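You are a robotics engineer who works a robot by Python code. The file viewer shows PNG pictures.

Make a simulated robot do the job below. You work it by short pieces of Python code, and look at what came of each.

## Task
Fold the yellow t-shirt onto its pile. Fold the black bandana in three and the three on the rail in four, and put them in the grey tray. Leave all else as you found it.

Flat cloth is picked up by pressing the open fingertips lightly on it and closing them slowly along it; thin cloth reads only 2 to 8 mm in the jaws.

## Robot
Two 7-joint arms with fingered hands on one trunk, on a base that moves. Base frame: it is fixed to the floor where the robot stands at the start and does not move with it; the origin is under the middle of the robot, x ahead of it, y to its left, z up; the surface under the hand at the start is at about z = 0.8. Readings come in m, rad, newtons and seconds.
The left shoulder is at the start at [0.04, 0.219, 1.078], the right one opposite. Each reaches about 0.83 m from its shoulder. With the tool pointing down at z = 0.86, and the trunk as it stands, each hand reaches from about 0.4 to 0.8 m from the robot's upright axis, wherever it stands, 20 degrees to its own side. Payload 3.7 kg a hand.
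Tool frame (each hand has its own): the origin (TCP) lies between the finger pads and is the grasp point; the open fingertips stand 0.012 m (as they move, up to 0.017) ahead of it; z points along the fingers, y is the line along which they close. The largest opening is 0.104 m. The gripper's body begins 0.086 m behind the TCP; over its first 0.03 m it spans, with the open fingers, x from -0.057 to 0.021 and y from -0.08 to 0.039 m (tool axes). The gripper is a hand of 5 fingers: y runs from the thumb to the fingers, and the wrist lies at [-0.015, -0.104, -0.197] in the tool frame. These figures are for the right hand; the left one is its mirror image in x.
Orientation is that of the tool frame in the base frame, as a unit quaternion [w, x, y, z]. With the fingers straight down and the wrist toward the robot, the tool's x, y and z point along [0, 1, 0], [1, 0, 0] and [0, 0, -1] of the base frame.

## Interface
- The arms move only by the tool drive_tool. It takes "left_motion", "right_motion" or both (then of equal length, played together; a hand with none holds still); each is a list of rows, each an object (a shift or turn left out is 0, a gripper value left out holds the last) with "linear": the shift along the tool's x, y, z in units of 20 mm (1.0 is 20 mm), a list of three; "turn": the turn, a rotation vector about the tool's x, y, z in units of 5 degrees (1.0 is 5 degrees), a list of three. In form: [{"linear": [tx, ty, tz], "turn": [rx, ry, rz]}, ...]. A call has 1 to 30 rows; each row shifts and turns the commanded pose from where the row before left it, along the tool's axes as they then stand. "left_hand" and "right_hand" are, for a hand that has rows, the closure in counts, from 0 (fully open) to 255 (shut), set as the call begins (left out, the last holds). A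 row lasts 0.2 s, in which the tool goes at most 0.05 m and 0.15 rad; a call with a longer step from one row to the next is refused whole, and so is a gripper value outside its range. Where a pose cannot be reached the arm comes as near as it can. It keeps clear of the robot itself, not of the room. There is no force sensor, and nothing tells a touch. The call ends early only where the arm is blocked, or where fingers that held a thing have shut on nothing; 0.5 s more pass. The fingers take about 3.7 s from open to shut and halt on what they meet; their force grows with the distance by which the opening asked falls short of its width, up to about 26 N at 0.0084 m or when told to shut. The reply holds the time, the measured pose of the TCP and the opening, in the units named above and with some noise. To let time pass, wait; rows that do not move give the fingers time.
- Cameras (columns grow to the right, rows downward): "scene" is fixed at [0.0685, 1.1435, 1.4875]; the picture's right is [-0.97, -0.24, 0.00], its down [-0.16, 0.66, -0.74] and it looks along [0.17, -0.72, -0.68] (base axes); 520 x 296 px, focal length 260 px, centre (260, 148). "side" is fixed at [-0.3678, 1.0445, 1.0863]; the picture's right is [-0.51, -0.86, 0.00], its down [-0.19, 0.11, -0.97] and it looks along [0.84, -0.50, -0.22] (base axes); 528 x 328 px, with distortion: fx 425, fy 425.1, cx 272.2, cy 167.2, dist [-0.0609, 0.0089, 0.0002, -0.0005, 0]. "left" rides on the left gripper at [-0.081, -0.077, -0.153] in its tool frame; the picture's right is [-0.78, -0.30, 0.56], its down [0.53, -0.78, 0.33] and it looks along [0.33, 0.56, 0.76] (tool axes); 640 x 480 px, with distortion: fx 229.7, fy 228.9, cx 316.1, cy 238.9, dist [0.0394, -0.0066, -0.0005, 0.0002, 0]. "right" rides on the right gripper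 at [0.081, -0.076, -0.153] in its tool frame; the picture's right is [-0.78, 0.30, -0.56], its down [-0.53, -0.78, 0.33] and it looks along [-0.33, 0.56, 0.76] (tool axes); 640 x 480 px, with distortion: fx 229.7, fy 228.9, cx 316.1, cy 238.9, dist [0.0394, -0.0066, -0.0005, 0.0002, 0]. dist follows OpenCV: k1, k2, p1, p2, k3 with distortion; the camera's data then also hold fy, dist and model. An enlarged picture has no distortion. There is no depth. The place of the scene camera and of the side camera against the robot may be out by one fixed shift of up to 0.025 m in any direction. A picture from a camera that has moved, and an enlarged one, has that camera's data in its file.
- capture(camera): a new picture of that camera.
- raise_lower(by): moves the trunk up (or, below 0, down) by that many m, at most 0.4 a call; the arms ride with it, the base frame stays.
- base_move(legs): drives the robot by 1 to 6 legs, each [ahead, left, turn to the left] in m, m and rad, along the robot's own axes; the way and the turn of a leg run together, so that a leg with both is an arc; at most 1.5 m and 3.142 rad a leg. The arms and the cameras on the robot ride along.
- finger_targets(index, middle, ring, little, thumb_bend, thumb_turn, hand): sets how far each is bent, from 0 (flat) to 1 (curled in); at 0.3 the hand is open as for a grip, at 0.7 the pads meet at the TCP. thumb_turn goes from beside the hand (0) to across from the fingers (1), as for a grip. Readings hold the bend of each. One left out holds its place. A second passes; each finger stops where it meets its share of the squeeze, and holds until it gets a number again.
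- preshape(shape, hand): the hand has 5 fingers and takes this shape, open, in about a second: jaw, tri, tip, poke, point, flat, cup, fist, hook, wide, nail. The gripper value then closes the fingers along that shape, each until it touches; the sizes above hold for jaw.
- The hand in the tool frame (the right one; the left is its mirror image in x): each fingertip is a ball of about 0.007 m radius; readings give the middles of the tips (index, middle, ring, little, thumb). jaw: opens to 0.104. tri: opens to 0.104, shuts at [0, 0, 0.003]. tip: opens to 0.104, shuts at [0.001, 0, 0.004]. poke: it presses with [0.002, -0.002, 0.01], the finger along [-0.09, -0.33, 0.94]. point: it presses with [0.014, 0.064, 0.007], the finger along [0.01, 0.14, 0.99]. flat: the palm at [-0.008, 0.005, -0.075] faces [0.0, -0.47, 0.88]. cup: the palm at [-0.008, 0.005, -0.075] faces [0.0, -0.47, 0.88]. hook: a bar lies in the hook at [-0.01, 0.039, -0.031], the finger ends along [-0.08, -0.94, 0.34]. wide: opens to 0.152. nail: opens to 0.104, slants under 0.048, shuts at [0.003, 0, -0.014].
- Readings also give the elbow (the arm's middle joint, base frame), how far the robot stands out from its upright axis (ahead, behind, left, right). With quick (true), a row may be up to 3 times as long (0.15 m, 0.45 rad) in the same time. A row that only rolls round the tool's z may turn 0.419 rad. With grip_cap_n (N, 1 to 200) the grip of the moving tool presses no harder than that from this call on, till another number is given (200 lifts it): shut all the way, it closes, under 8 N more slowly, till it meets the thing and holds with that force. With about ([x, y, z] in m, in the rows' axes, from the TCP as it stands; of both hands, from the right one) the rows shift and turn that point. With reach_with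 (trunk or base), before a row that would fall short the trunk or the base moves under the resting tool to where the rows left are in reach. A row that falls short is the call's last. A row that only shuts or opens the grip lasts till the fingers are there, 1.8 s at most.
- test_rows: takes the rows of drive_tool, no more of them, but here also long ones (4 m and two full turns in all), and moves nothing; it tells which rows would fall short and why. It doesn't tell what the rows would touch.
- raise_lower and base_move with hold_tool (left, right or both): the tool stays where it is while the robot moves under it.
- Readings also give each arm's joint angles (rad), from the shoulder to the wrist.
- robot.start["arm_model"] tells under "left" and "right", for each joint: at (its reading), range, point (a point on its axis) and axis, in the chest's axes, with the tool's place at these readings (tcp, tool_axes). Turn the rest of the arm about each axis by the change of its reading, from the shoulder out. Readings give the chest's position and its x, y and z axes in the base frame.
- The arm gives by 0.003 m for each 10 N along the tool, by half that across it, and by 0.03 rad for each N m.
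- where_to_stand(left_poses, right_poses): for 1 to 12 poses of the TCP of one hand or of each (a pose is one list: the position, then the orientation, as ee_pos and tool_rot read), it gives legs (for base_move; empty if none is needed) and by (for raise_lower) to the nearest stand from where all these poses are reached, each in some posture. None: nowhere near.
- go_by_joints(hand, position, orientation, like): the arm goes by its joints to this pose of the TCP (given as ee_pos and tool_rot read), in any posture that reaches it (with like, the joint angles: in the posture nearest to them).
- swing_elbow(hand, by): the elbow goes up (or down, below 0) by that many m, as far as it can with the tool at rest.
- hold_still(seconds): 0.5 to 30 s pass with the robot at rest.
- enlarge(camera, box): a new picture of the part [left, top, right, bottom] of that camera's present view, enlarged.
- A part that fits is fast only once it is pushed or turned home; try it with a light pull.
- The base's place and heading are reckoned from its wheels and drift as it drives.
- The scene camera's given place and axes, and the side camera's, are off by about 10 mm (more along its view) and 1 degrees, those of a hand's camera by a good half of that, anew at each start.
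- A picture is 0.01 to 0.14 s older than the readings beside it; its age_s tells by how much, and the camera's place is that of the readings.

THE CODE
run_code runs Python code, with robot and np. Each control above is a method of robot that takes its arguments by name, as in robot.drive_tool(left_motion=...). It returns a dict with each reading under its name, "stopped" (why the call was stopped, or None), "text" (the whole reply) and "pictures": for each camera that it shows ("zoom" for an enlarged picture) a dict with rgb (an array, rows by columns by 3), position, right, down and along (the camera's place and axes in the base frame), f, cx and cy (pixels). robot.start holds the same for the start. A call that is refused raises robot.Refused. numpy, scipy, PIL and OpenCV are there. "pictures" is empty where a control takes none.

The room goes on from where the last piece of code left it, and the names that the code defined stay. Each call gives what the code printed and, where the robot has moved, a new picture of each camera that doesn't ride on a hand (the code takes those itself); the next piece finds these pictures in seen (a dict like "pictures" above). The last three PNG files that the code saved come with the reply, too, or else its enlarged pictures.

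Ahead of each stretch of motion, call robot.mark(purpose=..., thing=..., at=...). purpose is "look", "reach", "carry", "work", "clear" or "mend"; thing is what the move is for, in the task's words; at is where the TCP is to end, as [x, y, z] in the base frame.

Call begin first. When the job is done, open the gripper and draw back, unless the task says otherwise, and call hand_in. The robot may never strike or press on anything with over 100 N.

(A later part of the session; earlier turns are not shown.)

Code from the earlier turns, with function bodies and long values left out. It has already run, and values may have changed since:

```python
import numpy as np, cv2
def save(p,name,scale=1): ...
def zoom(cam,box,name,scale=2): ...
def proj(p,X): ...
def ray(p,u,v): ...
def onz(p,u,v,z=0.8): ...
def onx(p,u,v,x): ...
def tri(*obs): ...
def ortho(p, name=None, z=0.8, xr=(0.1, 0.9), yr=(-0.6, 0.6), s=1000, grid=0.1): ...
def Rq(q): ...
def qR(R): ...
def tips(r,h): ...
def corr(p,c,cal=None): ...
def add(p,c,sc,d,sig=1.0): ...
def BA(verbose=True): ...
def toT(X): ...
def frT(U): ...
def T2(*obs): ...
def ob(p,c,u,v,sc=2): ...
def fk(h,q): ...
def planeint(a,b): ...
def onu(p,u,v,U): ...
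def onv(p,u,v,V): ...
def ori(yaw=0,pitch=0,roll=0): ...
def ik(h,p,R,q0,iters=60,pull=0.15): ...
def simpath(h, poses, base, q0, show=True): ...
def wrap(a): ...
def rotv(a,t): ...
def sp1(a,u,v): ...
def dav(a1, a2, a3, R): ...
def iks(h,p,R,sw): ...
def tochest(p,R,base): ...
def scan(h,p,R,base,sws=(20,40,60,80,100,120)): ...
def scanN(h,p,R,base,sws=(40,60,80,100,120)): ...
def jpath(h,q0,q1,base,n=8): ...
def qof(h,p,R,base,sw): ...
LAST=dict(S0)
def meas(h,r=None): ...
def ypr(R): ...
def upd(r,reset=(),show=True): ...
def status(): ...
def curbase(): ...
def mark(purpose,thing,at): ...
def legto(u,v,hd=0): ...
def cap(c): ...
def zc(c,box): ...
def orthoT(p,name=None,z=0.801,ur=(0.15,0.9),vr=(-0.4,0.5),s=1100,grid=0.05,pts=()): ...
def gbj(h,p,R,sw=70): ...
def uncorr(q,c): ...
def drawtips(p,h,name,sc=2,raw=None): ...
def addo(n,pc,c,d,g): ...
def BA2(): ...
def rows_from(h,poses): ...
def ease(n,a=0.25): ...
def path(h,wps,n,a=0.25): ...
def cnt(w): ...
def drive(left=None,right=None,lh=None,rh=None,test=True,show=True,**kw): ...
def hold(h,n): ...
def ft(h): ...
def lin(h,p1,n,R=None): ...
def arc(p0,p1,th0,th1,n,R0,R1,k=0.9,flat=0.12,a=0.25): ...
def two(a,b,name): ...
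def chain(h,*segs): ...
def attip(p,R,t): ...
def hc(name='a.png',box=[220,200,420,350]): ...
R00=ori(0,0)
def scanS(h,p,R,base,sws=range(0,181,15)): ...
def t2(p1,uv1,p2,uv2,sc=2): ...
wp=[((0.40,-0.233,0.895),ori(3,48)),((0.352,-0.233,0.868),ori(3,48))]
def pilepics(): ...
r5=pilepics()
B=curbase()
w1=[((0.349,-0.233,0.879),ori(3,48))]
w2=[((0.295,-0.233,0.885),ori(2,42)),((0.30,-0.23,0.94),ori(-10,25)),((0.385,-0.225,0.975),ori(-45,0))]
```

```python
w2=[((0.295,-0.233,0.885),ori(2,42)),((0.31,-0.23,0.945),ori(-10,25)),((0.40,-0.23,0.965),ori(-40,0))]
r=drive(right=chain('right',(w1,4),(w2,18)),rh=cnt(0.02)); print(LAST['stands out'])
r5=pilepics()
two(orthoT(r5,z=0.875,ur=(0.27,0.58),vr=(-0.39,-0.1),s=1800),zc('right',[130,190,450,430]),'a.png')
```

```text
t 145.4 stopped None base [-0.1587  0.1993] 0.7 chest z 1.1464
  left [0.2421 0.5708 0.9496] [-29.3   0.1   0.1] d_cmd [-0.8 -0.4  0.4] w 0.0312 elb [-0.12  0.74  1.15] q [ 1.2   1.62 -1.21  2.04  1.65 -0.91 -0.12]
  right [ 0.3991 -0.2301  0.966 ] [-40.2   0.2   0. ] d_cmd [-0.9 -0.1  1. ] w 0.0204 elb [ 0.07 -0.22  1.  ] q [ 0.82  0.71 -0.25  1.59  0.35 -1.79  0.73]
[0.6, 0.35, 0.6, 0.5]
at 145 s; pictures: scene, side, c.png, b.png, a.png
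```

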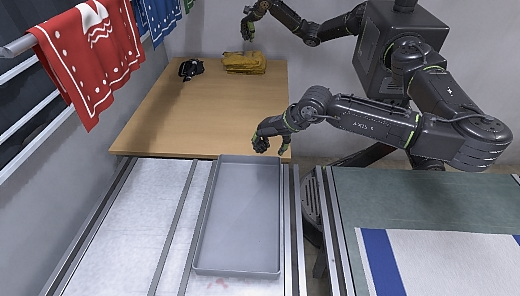

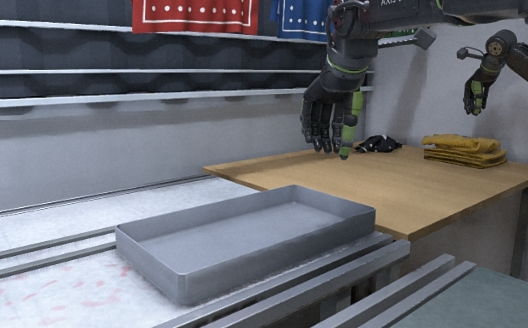

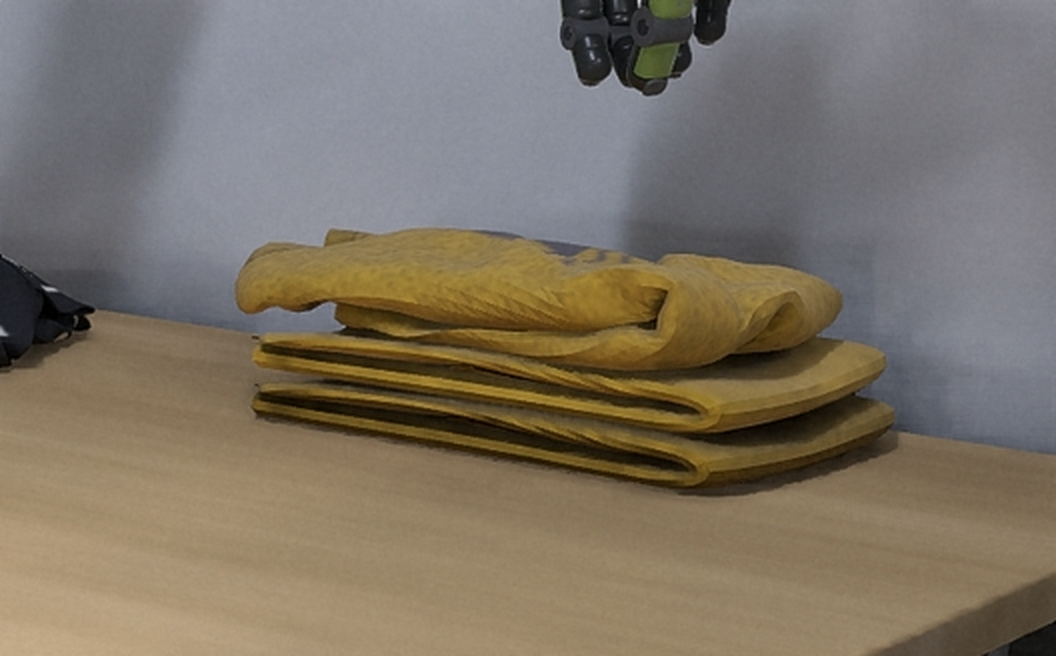

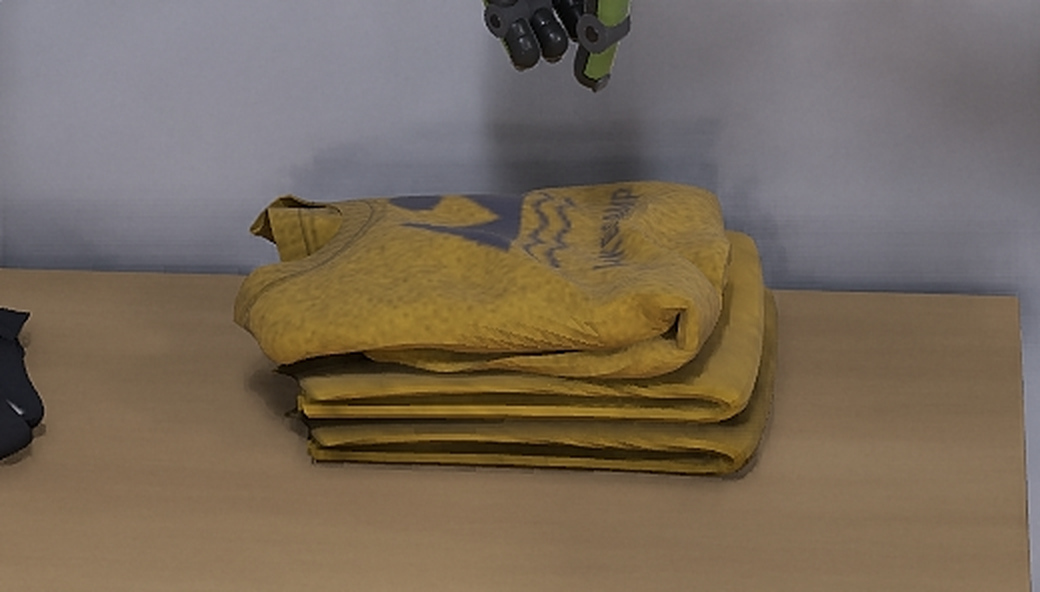

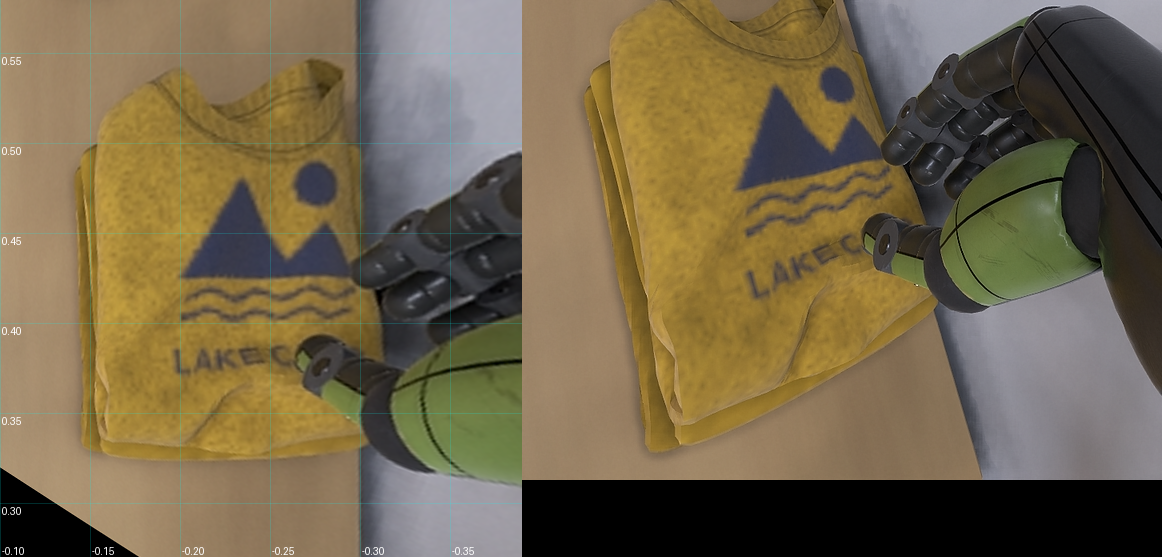

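```python
mark('work','folded yellow t-shirt',(0.43,-0.235,0.80))
upd(robot.preshape(shape='flat',hand='right'),show=False); F=np.array(LAST['right_fingertips']); PALM=np.array([-0.008,0.005,-0.075]); n=np.array([0,-0.47,0.883])
print(F,((F-PALM)@n).round(4),((F-PALM)@np.array([0,0.883,0.47])).round(3))
Rf=ori(0,28)
wp=[attip((0.40,-0.245,0.96),Rf,PALM),attip((0.40,-0.245,0.905),Rf,PALM)]
simpath('right',wp+[attip((0.40,-0.245,0.865),Rf,PALM)],curbase(),LAST['right_joint angles'])
r=drive(right=path('right',wp,12)); print(LAST['stands out'])
r5=pilepics()
```

```text
[[ 0.0111  0.0916 -0.0192]
 [-0.0105  0.1034 -0.0166]
 [-0.0318  0.0919 -0.0186]
 [-0.0548  0.0699 -0.0312]
 [ 0.0462  0.0541 -0.0456]] [0.0086 0.0053 0.009  0.0082 0.0029] [0.103 0.114 0.103 0.078 0.057]
right [ 0.431 -0.237  0.891] err 0.000 q [ 0.28  0.91 -0.1   1.62  0.76 -0.67  0.18] elb [-0.04 -0.27  0.96] wr [ 0.25 -0.25  1.02]
right [ 0.431 -0.237  0.836] err 0.000 q [ 0.23  0.85 -0.14  1.53  0.74 -0.54  0.13] elb [-0.05 -0.26  0.94] wr [ 0.25 -0.25  0.96]
right [ 0.431 -0.237  0.796] err 0.000 q [ 0.22  0.81 -0.18  1.44  0.74 -0.44  0.08] elb [-0.05 -0.25  0.93] wr [ 0.25 -0.25  0.92]
t 149.7 stopped None base [-0.1587  0.1993] 0.7 chest z 1.1463
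  left [0.2419 0.5705 0.9498] [-29.3   0.1   0.1] d_cmd [-0.9 -0.8  0.6] w 0.0312 elb [-0.12  0.74  1.15] q [ 1.2   1.62 -1.21  2.04  1.65 -0.91 -0.12]
  right [ 0.4308 -0.2376  0.8379] [ 0.1 27.9 -0.3] d_cmd [ 0.1 -0.6  1.5] w 0.096 elb [-0.05 -0.25  0.94] q [ 0.24  0.83 -0.12  1.52  0.74 -0.56  0.1 ]
[0.68, 0.36, 0.6, 0.52]
at 150 s; pictures: scene, side, c.png, b.png, a.png
```

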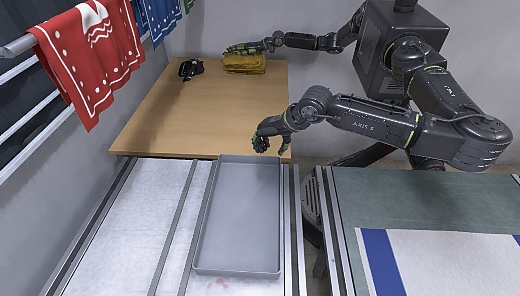

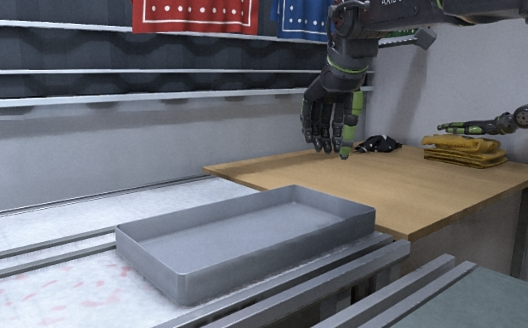

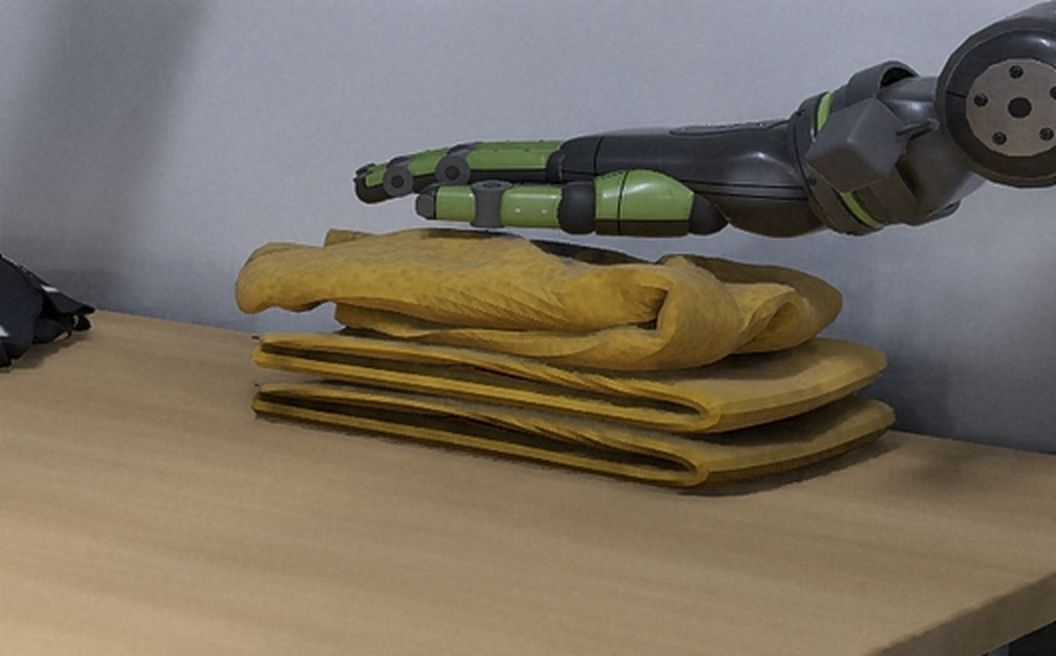

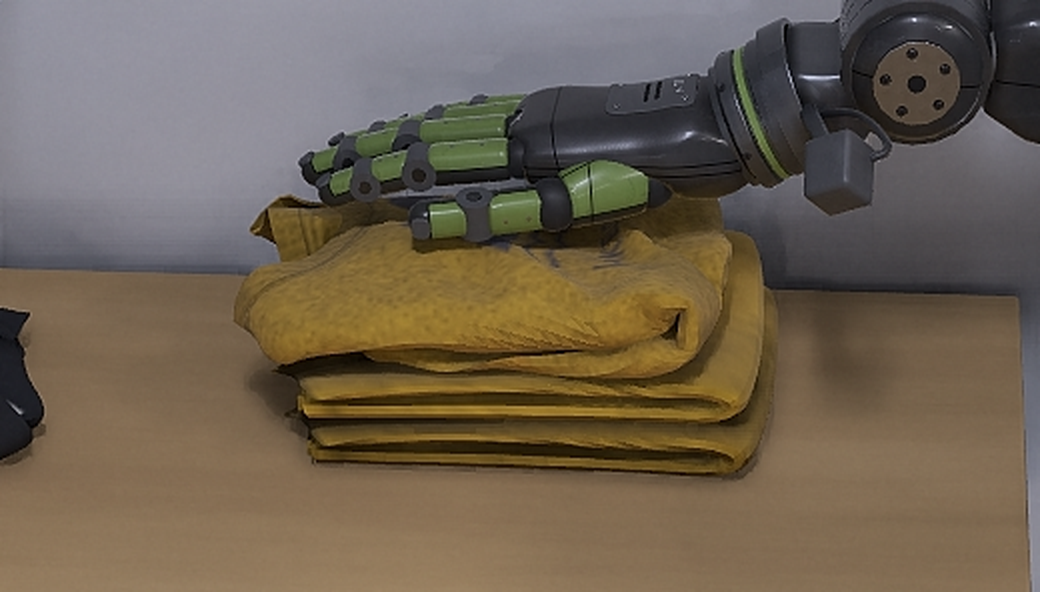

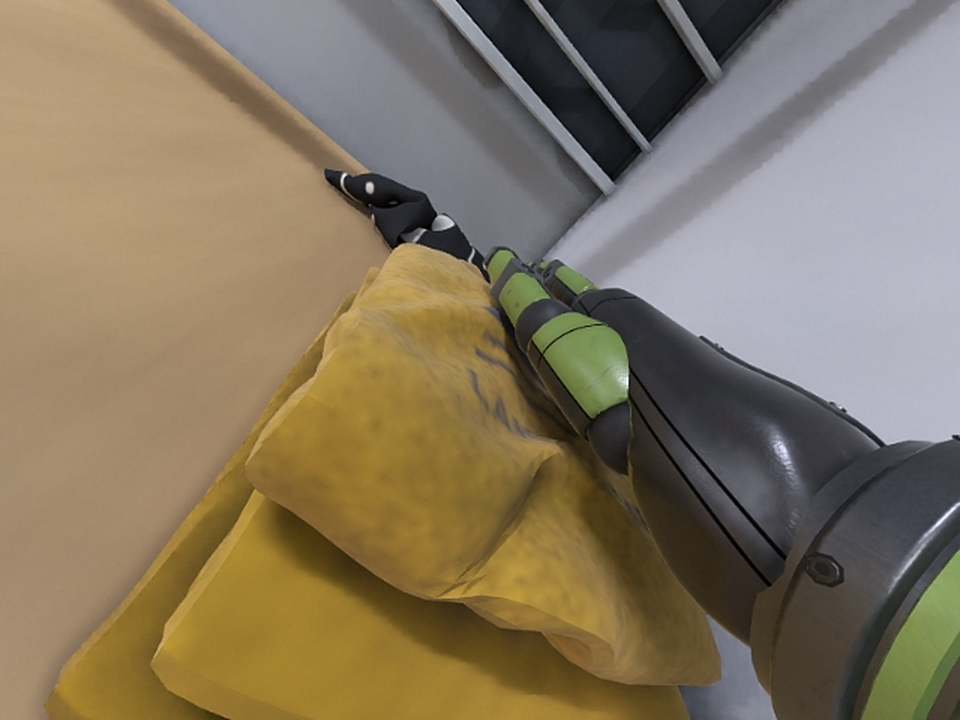

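```python
wp=[attip((0.40,-0.245,0.885),Rf,PALM),attip((0.394,-0.245,0.876),Rf,PALM)]
r=drive(right=path('right',wp,7))
a=zc('side',[390,110,528,185])
r=drive(right=path('right',[attip((0.394,-0.245,0.93),Rf,PALM)],5))
r5=pilepics(); save(a,'a.png',2)
```

```text
t 152.3 stopped None base [-0.1587  0.1993] 0.7 chest z 1.1464
  left [0.2418 0.5707 0.9498] [-29.3   0.1   0.1] d_cmd [-1.1 -0.5  0.6] w 0.0312 elb [-0.12  0.74  1.15] q [ 1.2   1.62 -1.21  2.04  1.65 -0.91 -0.12]
  right [ 0.4241 -0.2369  0.8089] [ 0.1 27.9 -0.3] d_cmd [-0.7  0.1  1.5] w 0.096 elb [-0.05 -0.25  0.93] q [ 0.2   0.8  -0.13  1.49  0.74 -0.49  0.08]
t 154.9 stopped None base [-0.1587  0.1993] 0.7 chest z 1.1464
  left [0.2418 0.5705 0.9498] [-29.3   0.1   0.1] d_cmd [-1.  -0.7  0.6] w 0.0312 elb [-0.12  0.74  1.15] q [ 1.2   1.62 -1.21  2.04  1.65 -0.91 -0.12]
  right [ 0.4242 -0.2368  0.8623] [ 0.1 27.9 -0.3] d_cmd [-0.6  0.2  0.9] w 0.096 elb [-0.05 -0.26  0.95] q [ 0.23  0.86 -0.09  1.6   0.74 -0.62  0.14]
at 155 s; pictures: scene, side, c.png, b.png, a.png
```

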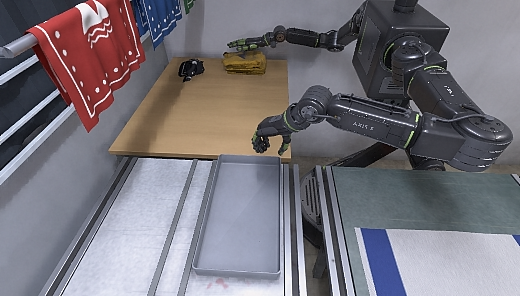

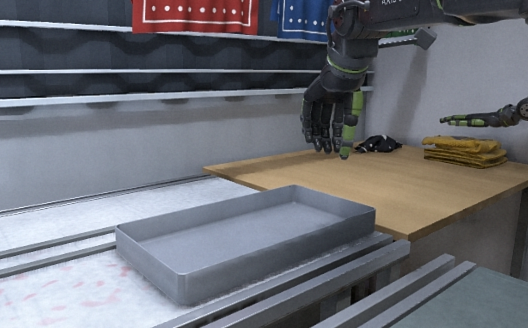

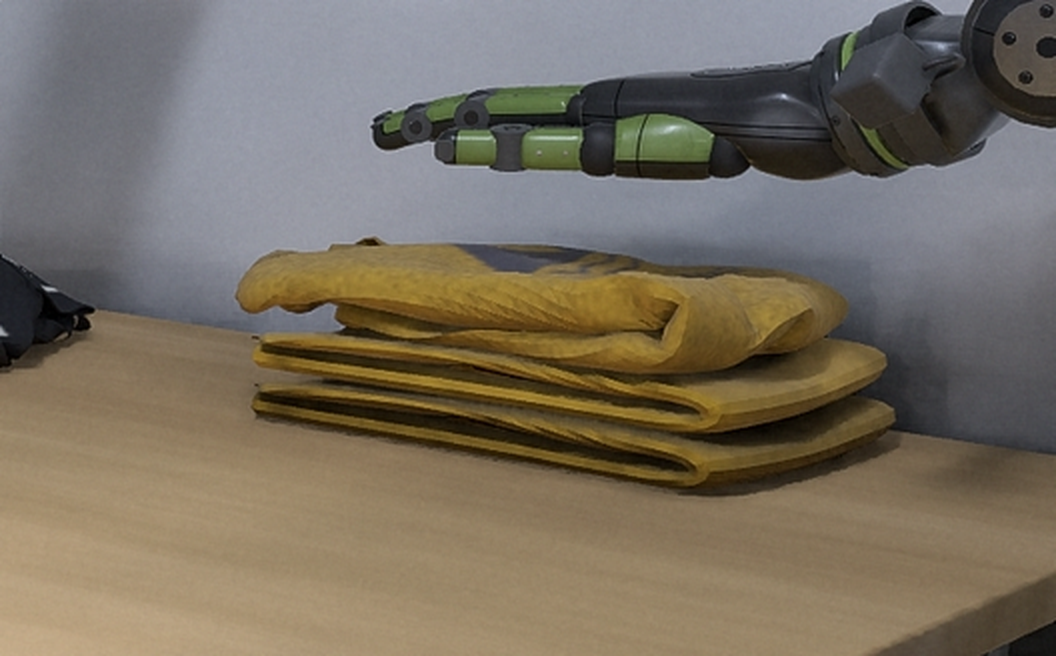

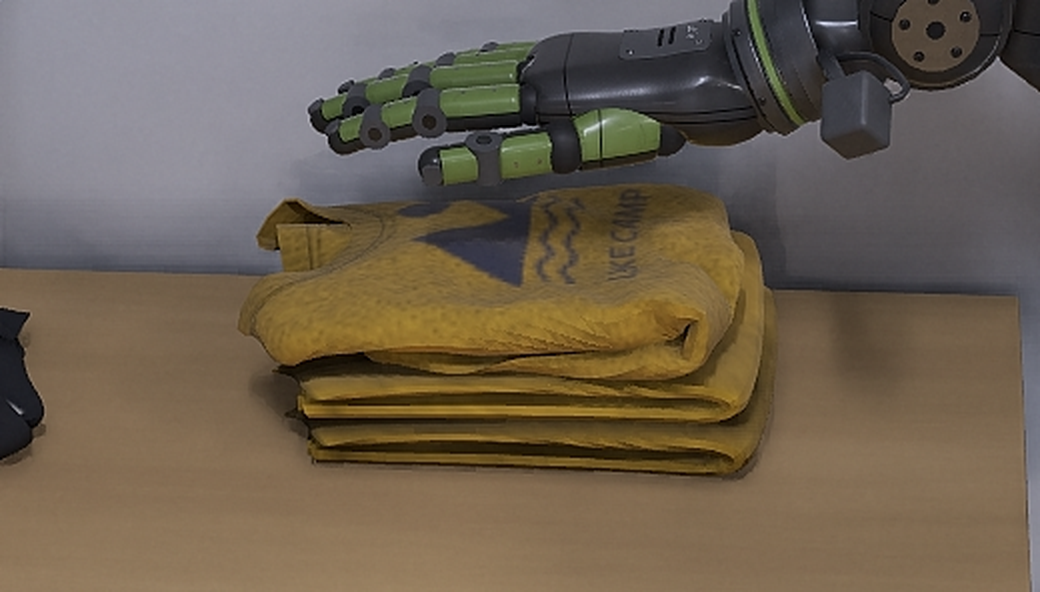

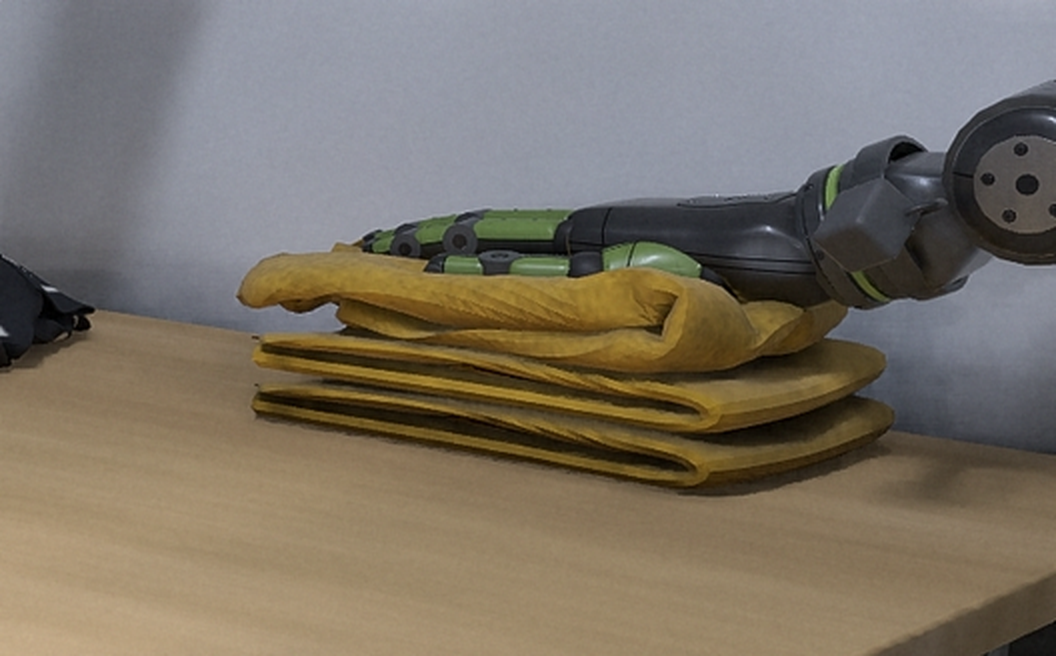

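```python
Rf2=ori(-12,28)
def patrows(p,R,zlow,n1=4,n2=6,n3=4): 
    return [([attip((p[0],p[1],0.915),R,PALM)],n1),([attip((p[0],p[1],zlow),R,PALM)],n2),([attip((p[0],p[1],0.92),R,PALM)],n3)]
s=patrows((0.395,-0.275),Rf2,0.870)
simpath('right',[x[0][0] for x in s],curbase(),LAST['right_joint angles'])
r=drive(right=chain('right',*s[:2])); print(LAST['stands out'])
s2=patrows((0.395,-0.19),Rf,0.870,n1=5)
r=drive(right=chain('right',s[2],*s2[:2]))
r=drive(right=chain('right',([attip((0.395,-0.19,0.94),Rf,PALM)],5)))
r5=pilepics()
```

```text
right [ 0.427 -0.274  0.846] err 0.000 q [ 0.22  0.74  0.02  1.56  0.44 -0.69  0.31] elb [-0.05 -0.23  0.92] wr [ 0.24 -0.25  0.97]
right [ 0.427 -0.274  0.801] err 0.000 q [ 0.2   0.69 -0.    1.46  0.41 -0.57  0.29] elb [-0.05 -0.22  0.91] wr [ 0.24 -0.25  0.93]
right [ 0.427 -0.274  0.851] err 0.000 q [ 0.22  0.74  0.02  1.57  0.44 -0.7   0.32] elb [-0.05 -0.24  0.92] wr [ 0.24 -0.25  0.98]
t 157.4 stopped None base [-0.1587  0.1993] 0.7 chest z 1.1464
  left [0.2416 0.5707 0.9499] [-29.3   0.1   0.1] d_cmd [-1.3 -0.5  0.7] w 0.0312 elb [-0.12  0.74  1.15] q [ 1.2   1.62 -1.21  2.04  1.65 -0.91 -0.12]
  right [ 0.4262 -0.2732  0.8048] [-12.1  28.1   0.2] d_cmd [-0.6  0.4  3.4] w 0.096 elb [-0.05 -0.22  0.91] q [ 0.2   0.68 -0.    1.46  0.42 -0.57  0.28]
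[0.67, 0.36, 0.6, 0.55]
t 160.9 stopped None base [-0.1587  0.1993] 0.7 chest z 1.1464
  left [0.2417 0.571  0.9498] [-29.3   0.1   0.1] d_cmd [-1.1 -0.2  0.6] w 0.0312 elb [-0.12  0.74  1.15] q [ 1.2   1.62 -1.21  2.04  1.65 -0.91 -0.12]
  right [ 0.4252 -0.1816  0.8035] [-0.  28.4 -0.1] d_cmd [-0.6  0.4  2.1] w 0.096 elb [-0.05 -0.22  0.91] q [ 0.19  0.67 -0.12  1.59  0.5  -0.57  0.21]
t 163.2 stopped None base [-0.1588  0.1993] 0.7 chest z 1.1464
  left [0.2419 0.5706 0.9498] [-29.3   0.1   0.1] d_cmd [-0.9 -0.7  0.6] w 0.0312 elb [-0.12  0.74  1.15] q [ 1.2   1.62 -1.21  2.04  1.65 -0.91 -0.12]
  right [ 0.4259 -0.182   0.8729] [-0.1 28.3 -0. ] d_cmd [ 0.1 -0.   1.5] w 0.096 elb [-0.04 -0.23  0.92] q [ 0.25  0.74 -0.08  1.73  0.54 -0.75  0.26]
at 163 s; pictures: scene, side, c.png, b.png, a.png
```

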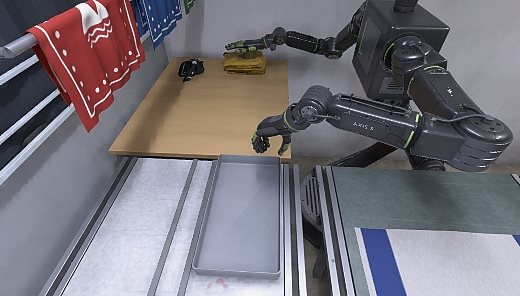

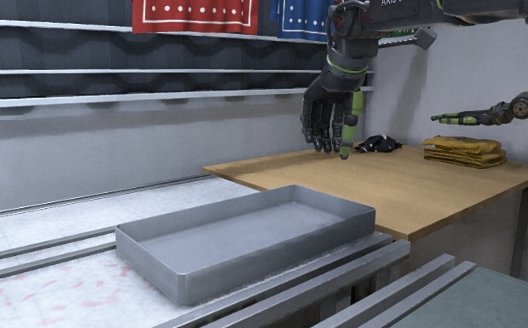

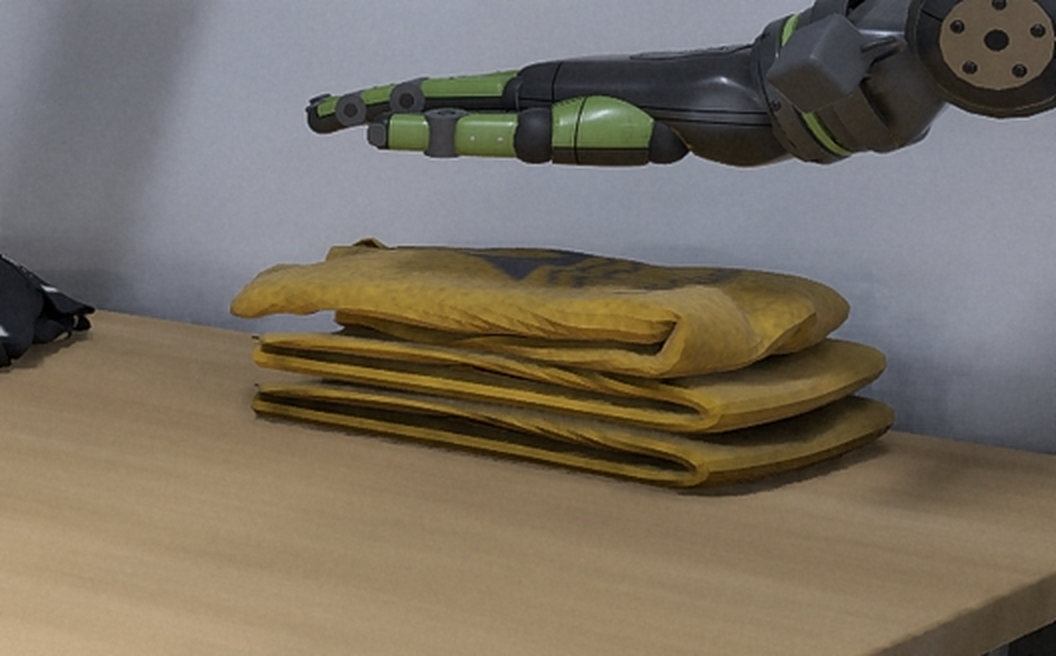

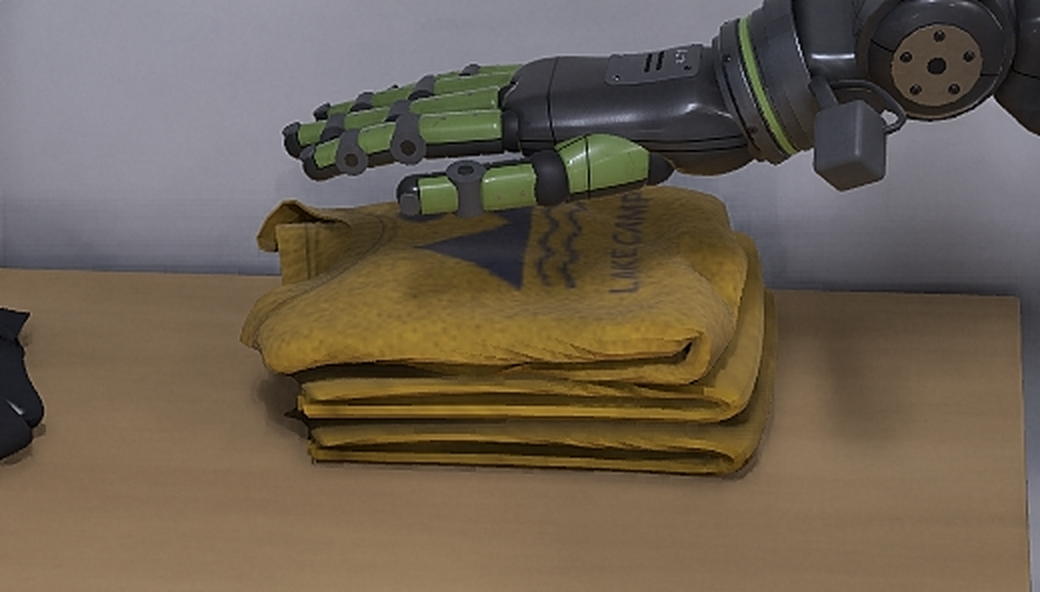

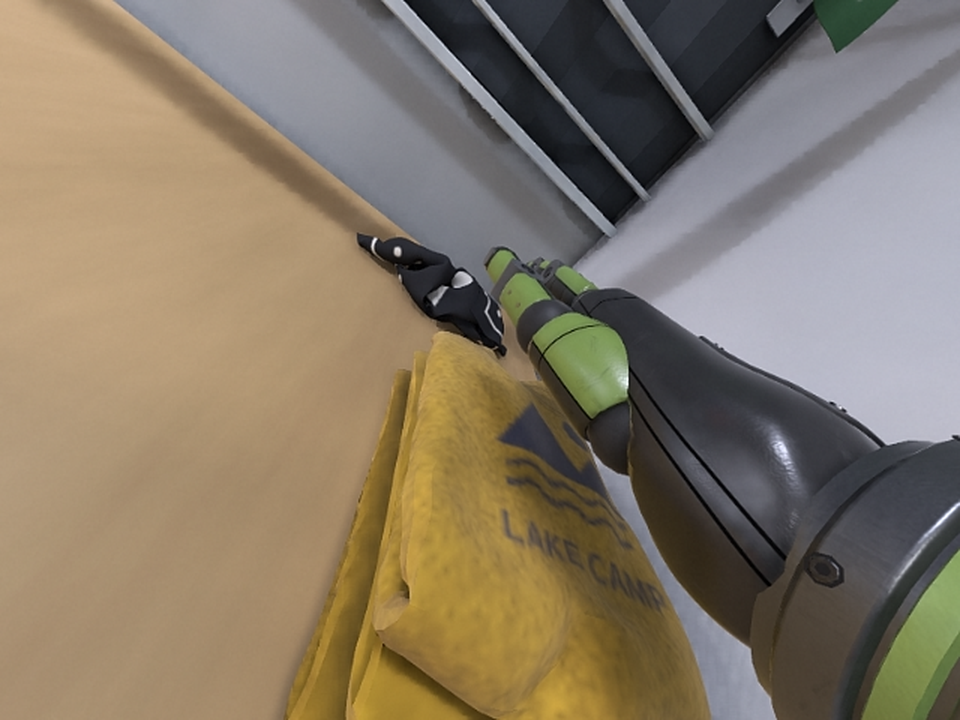

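```python
mark('reach','black bandana',(0.715,-0.075,0.82))
wp=[((0.47,-0.13,0.92),ori(0,15)),((0.51,-0.07,0.885),ori(0,0))]
simpath('right',wp,curbase(),LAST['right_joint angles'])
r=drive(right=path('right',wp[:1],5),show=False)
upd(robot.preshape(shape='jaw',hand='right'),show=False)
r6=cap('right')
r=drive(right=path('right',wp[1:],8),rh=cnt(0.05),show=False)
upd(robot.base_move(legs=[legto(0.03,0.195,0)]),('left','right')); print(LAST['stands out'])
r5=cap('right')
two(orthoT(r5,z=0.812,ur=(0.6,0.85),vr=(-0.27,0.0),s=2200,pts=ft('right')),zc('right',[200,200,440,380]),'a.png')
save(zc('scene',[172,52,212,86]),'b.png',2)
save(zc('side',[350,125,410,160]),'c.png',2)
```

```text
right [ 0.47 -0.13  0.92] err 0.000 q [ 0.68  0.64 -0.29  1.58  0.55 -1.18  0.27] elb [ 0.06 -0.21  0.96] wr [ 0.32 -0.14  1.08]
right [ 0.51  -0.07   0.885] err 0.000 q [ 0.95  0.42 -0.46  1.16  0.51 -1.31  0.23] elb [ 0.13 -0.14  0.99] wr [ 0.41 -0.08  1.08]
t 170.1 stopped None base [0.0327 0.1924] -0.5 chest z 1.1465
  left [0.4387 0.5606 0.9487] [-30.   0.   0.] d_cmd [0. 0. 0.] w 0.0312 elb [0.08 0.73 1.15] q [ 1.2   1.62 -1.21  2.04  1.65 -0.91 -0.12]
  right [ 0.6996 -0.0834  0.8855] [-0.6  0.3 -0.2] d_cmd [0. 0. 0.] w 0.049 elb [ 0.32 -0.15  0.99] q [ 0.95  0.41 -0.45  1.17  0.5  -1.31  0.22]
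[0.74, 0.35, 0.6, 0.41]
at 170 s; pictures: scene, side, a.png, b.png, c.png
```

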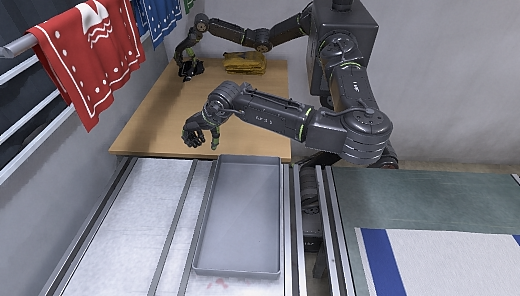

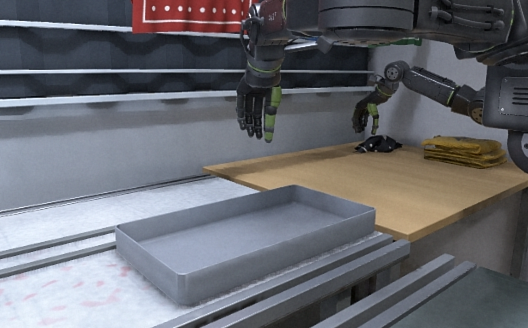

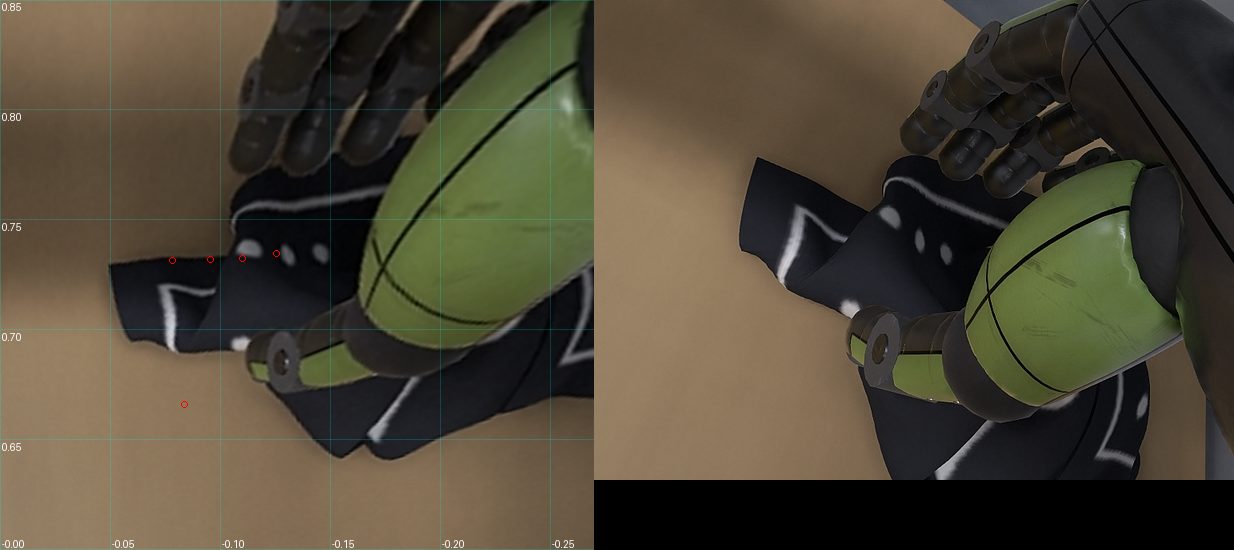

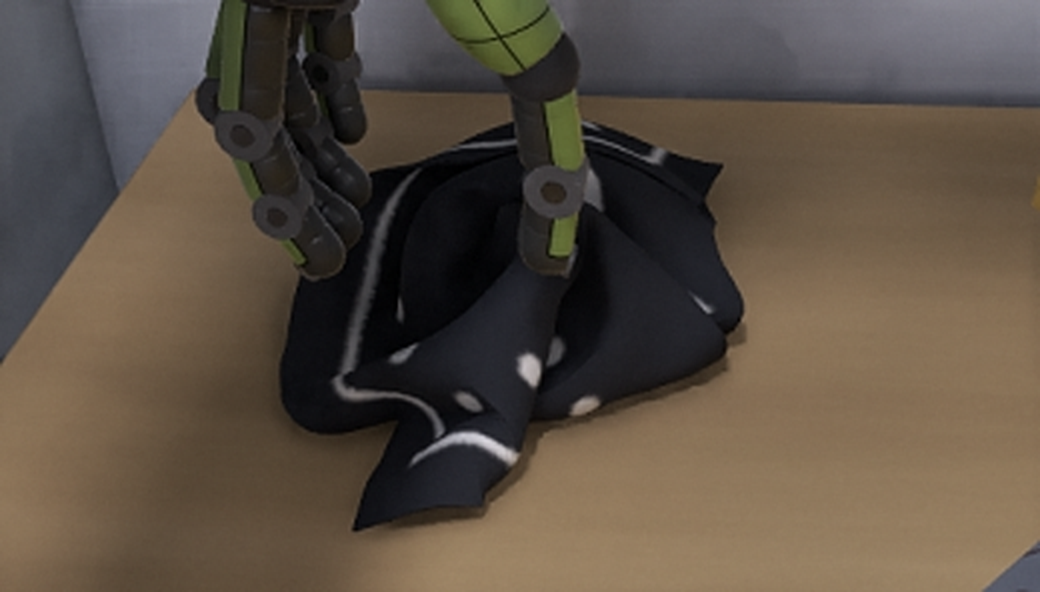

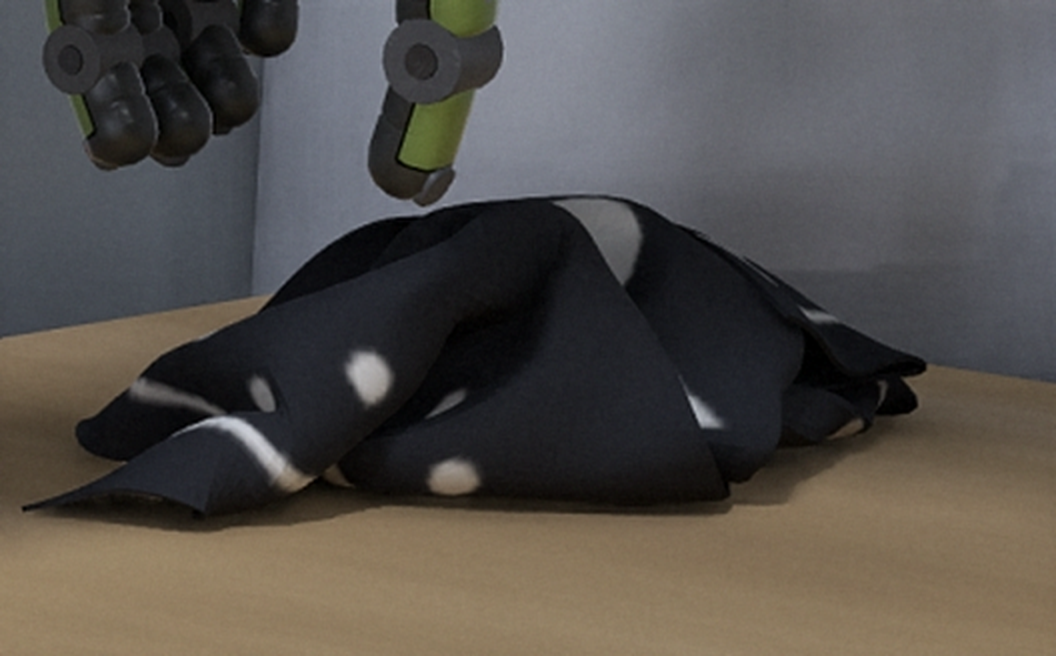

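```python
r=drive(right=path('right',[((0.712,-0.064,0.85),R00),((0.712,-0.064,0.815),None)],7))
r=drive(right=hold('right',9),rh=255); print(LAST['right_fingertips'])
a=zc('right',[200,200,440,380])
mark('carry','black bandana',(0.47,0.08,1.2))
r=drive(right=path('right',[((0.69,-0.055,0.89),R00)],6))
two(a,zc('right',[200,200,440,380]),'a.png')
save(zc('side',[330,105,420,160]),'c.png',2)
```

```text
t 171.9 stopped None base [0.0328 0.1924] -0.5 chest z 1.1462
  left [0.4374 0.5606 0.9496] [-30.    0.2   0.1] d_cmd [-1.3  0.   0.9] w 0.0312 elb [0.08 0.73 1.15] q [ 1.2   1.62 -1.21  2.04  1.65 -0.91 -0.11]
  right [ 0.7119 -0.0639  0.8196] [-0.1  0.6 -0.2] d_cmd [-0.1  0.1  4.6] w 0.049 elb [ 0.32 -0.12  0.97] q [ 0.91  0.33 -0.48  1.    0.45 -1.13  0.21]
t 176.2 stopped None base [0.0328 0.1924] -0.5 chest z 1.1462
  left [0.4377 0.5605 0.9494] [-30.    0.1   0.1] d_cmd [-0.9 -0.1  0.7] w 0.0312 elb [0.08 0.73 1.15] q [ 1.2   1.61 -1.21  2.04  1.65 -0.91 -0.11]
  right [ 0.7123 -0.0628  0.82  ] [ 0.   0.5 -0.2] d_cmd [0.3 1.2 5. ] w 0.0 elb [ 0.32 -0.12  0.98] q [ 0.91  0.33 -0.48  1.    0.45 -1.13  0.21]
[[0.0081, 0.0038, 0.0059], [-0.0095, 0.0023, 0.0051], [-0.0272, -0.0003, -0.0001], [-0.0416, 0.0025, -0.0122], [0.001, -0.0066, 0.0035]]
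t 177.7 stopped None base [0.0328 0.1924] -0.5 chest z 1.1463
  left [0.4378 0.5604 0.9495] [-30.    0.1   0.1] d_cmd [-0.8 -0.2  0.8] w 0.0312 elb [0.08 0.73 1.15] q [ 1.2   1.62 -1.21  2.04  1.65 -0.91 -0.12]
  right [ 0.6893 -0.0549  0.891 ] [-0.   0.3 -0.3] d_cmd [-0.7  0.1  1. ] w 0.0 elb [ 0.32 -0.14  0.98] q [ 0.93  0.38 -0.46  1.25  0.47 -1.37  0.27]
at 178 s; pictures: scene, side, a.png, c.png
```

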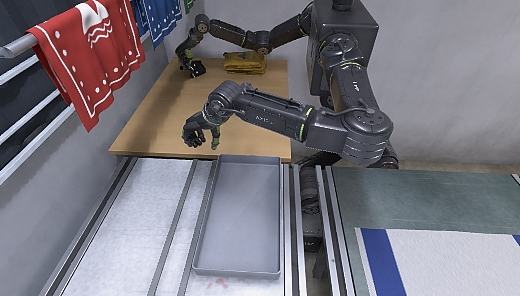

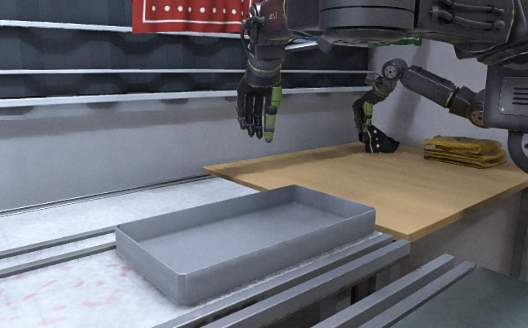

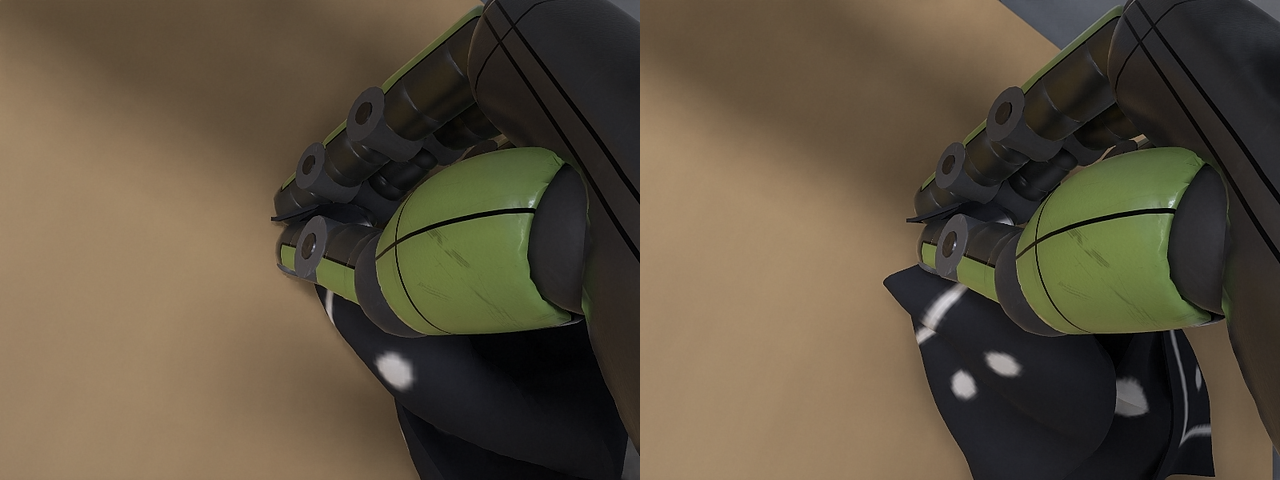

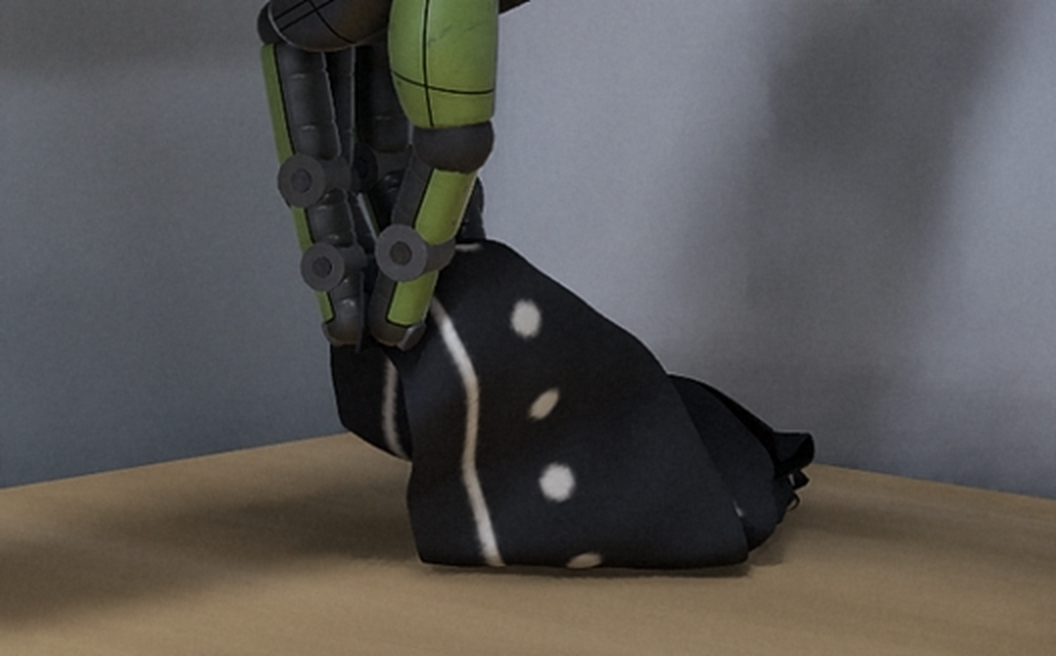

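```python
r=drive(right=path('right',[((0.68,0.02,0.93),ori(5,15)),((0.66,0.09,0.97),ori(10,28))],8),show=False)
upd(robot.base_move(legs=[legto(-0.12,0.195,0)]),('left','right'))
B=curbase()
wr=[((0.49,0.11,1.10),ori(15,35)),((0.47,0.13,1.26),ori(20,40))]
wl=[((0.36,0.50,0.97),ori(-40,20)),((0.40,0.40,0.99),ori(-55,40))]
simpath('right',wr,B,LAST['right_joint angles']); simpath('left',wl,B,LAST['left_joint angles'])
```

```text
t 182.1 stopped None base [-0.1216  0.1995] 0.4 chest z 1.146
  left [0.281  0.5672 0.9496] [-29.4   0.1   0.1] d_cmd [0. 0. 0.] w 0.0312 elb [-0.08  0.73  1.15] q [ 1.2   1.61 -1.21  2.04  1.65 -0.91 -0.11]
  right [0.5059 0.0982 0.971 ] [10.5 27.9 -0.2] d_cmd [0. 0. 0.] w 0.0 elb [ 0.14 -0.11  0.93] q [ 0.75  0.3  -0.55  1.77  0.19 -1.2   0.48]
right [0.49 0.11 1.1 ] err 0.000 q [ 0.95  0.29 -0.49  1.87  0.32 -1.35  0.43] elb [ 0.18 -0.1   0.98] wr [0.3  0.04 1.2 ]
right [0.47 0.13 1.26] err 0.000 q [ 1.32  0.22 -0.43  1.76  0.49 -1.51  0.38] elb [ 0.22 -0.08  1.09] wr [0.28 0.05 1.34]
left [0.36 0.5  0.97] err 0.000 q [ 1.17  1.44 -1.23  1.9   1.89 -0.59 -0.46] elb [-0.03  0.73  1.13] wr [0.24 0.62 1.12]
left [0.4  0.4  0.99] err 0.000 q [ 0.94  1.19 -1.02  1.76  2.43 -0.51 -1.13] elb [0.03 0.7  1.08] wr [0.29 0.58 1.07]
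at 182 s; pictures: scene, side
```

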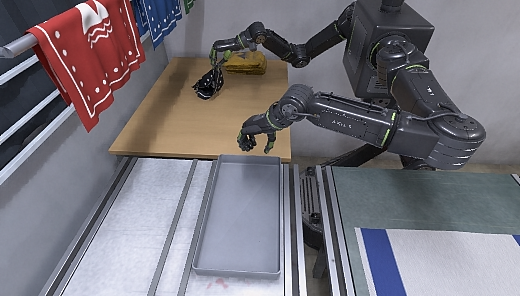

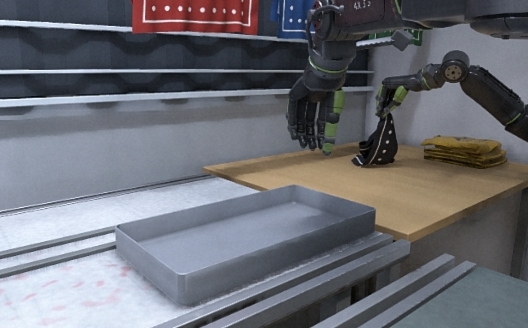

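```python
r=drive(right=path('right',wr,14))
def bright(p,g=0.6):
    q=dict(p); q['rgb']=(255*(p['rgb']/255.)**g).astype(np.uint8); return q
sa=zc('side',[290,0,450,180]); sb=zc('scene',[150,0,270,120]); l4=cap('left'); r5=cap('right')
save(bright(sa),'a.png',2); save(bright(sb),'b.png',2); two(bright(l4),bright(r5),'c.png')
```

```text
t 185.6 stopped None base [-0.1215  0.1995] 0.3 chest z 1.1461
  left [0.2812 0.5672 0.9494] [-29.4   0.1   0.1] d_cmd [ 0.2  0.1 -0.2] w 0.0312 elb [-0.08  0.73  1.15] q [ 1.2   1.62 -1.21  2.04  1.65 -0.91 -0.11]
  right [0.4697 0.1302 1.2607] [20.4 39.9 -0.3] d_cmd [-0.3  0.2  0.7] w 0.0 elb [ 0.22 -0.08  1.08] q [ 1.31  0.2  -0.41  1.77  0.48 -1.52  0.36]
at 188 s; pictures: scene, side, a.png, b.png, c.png
```

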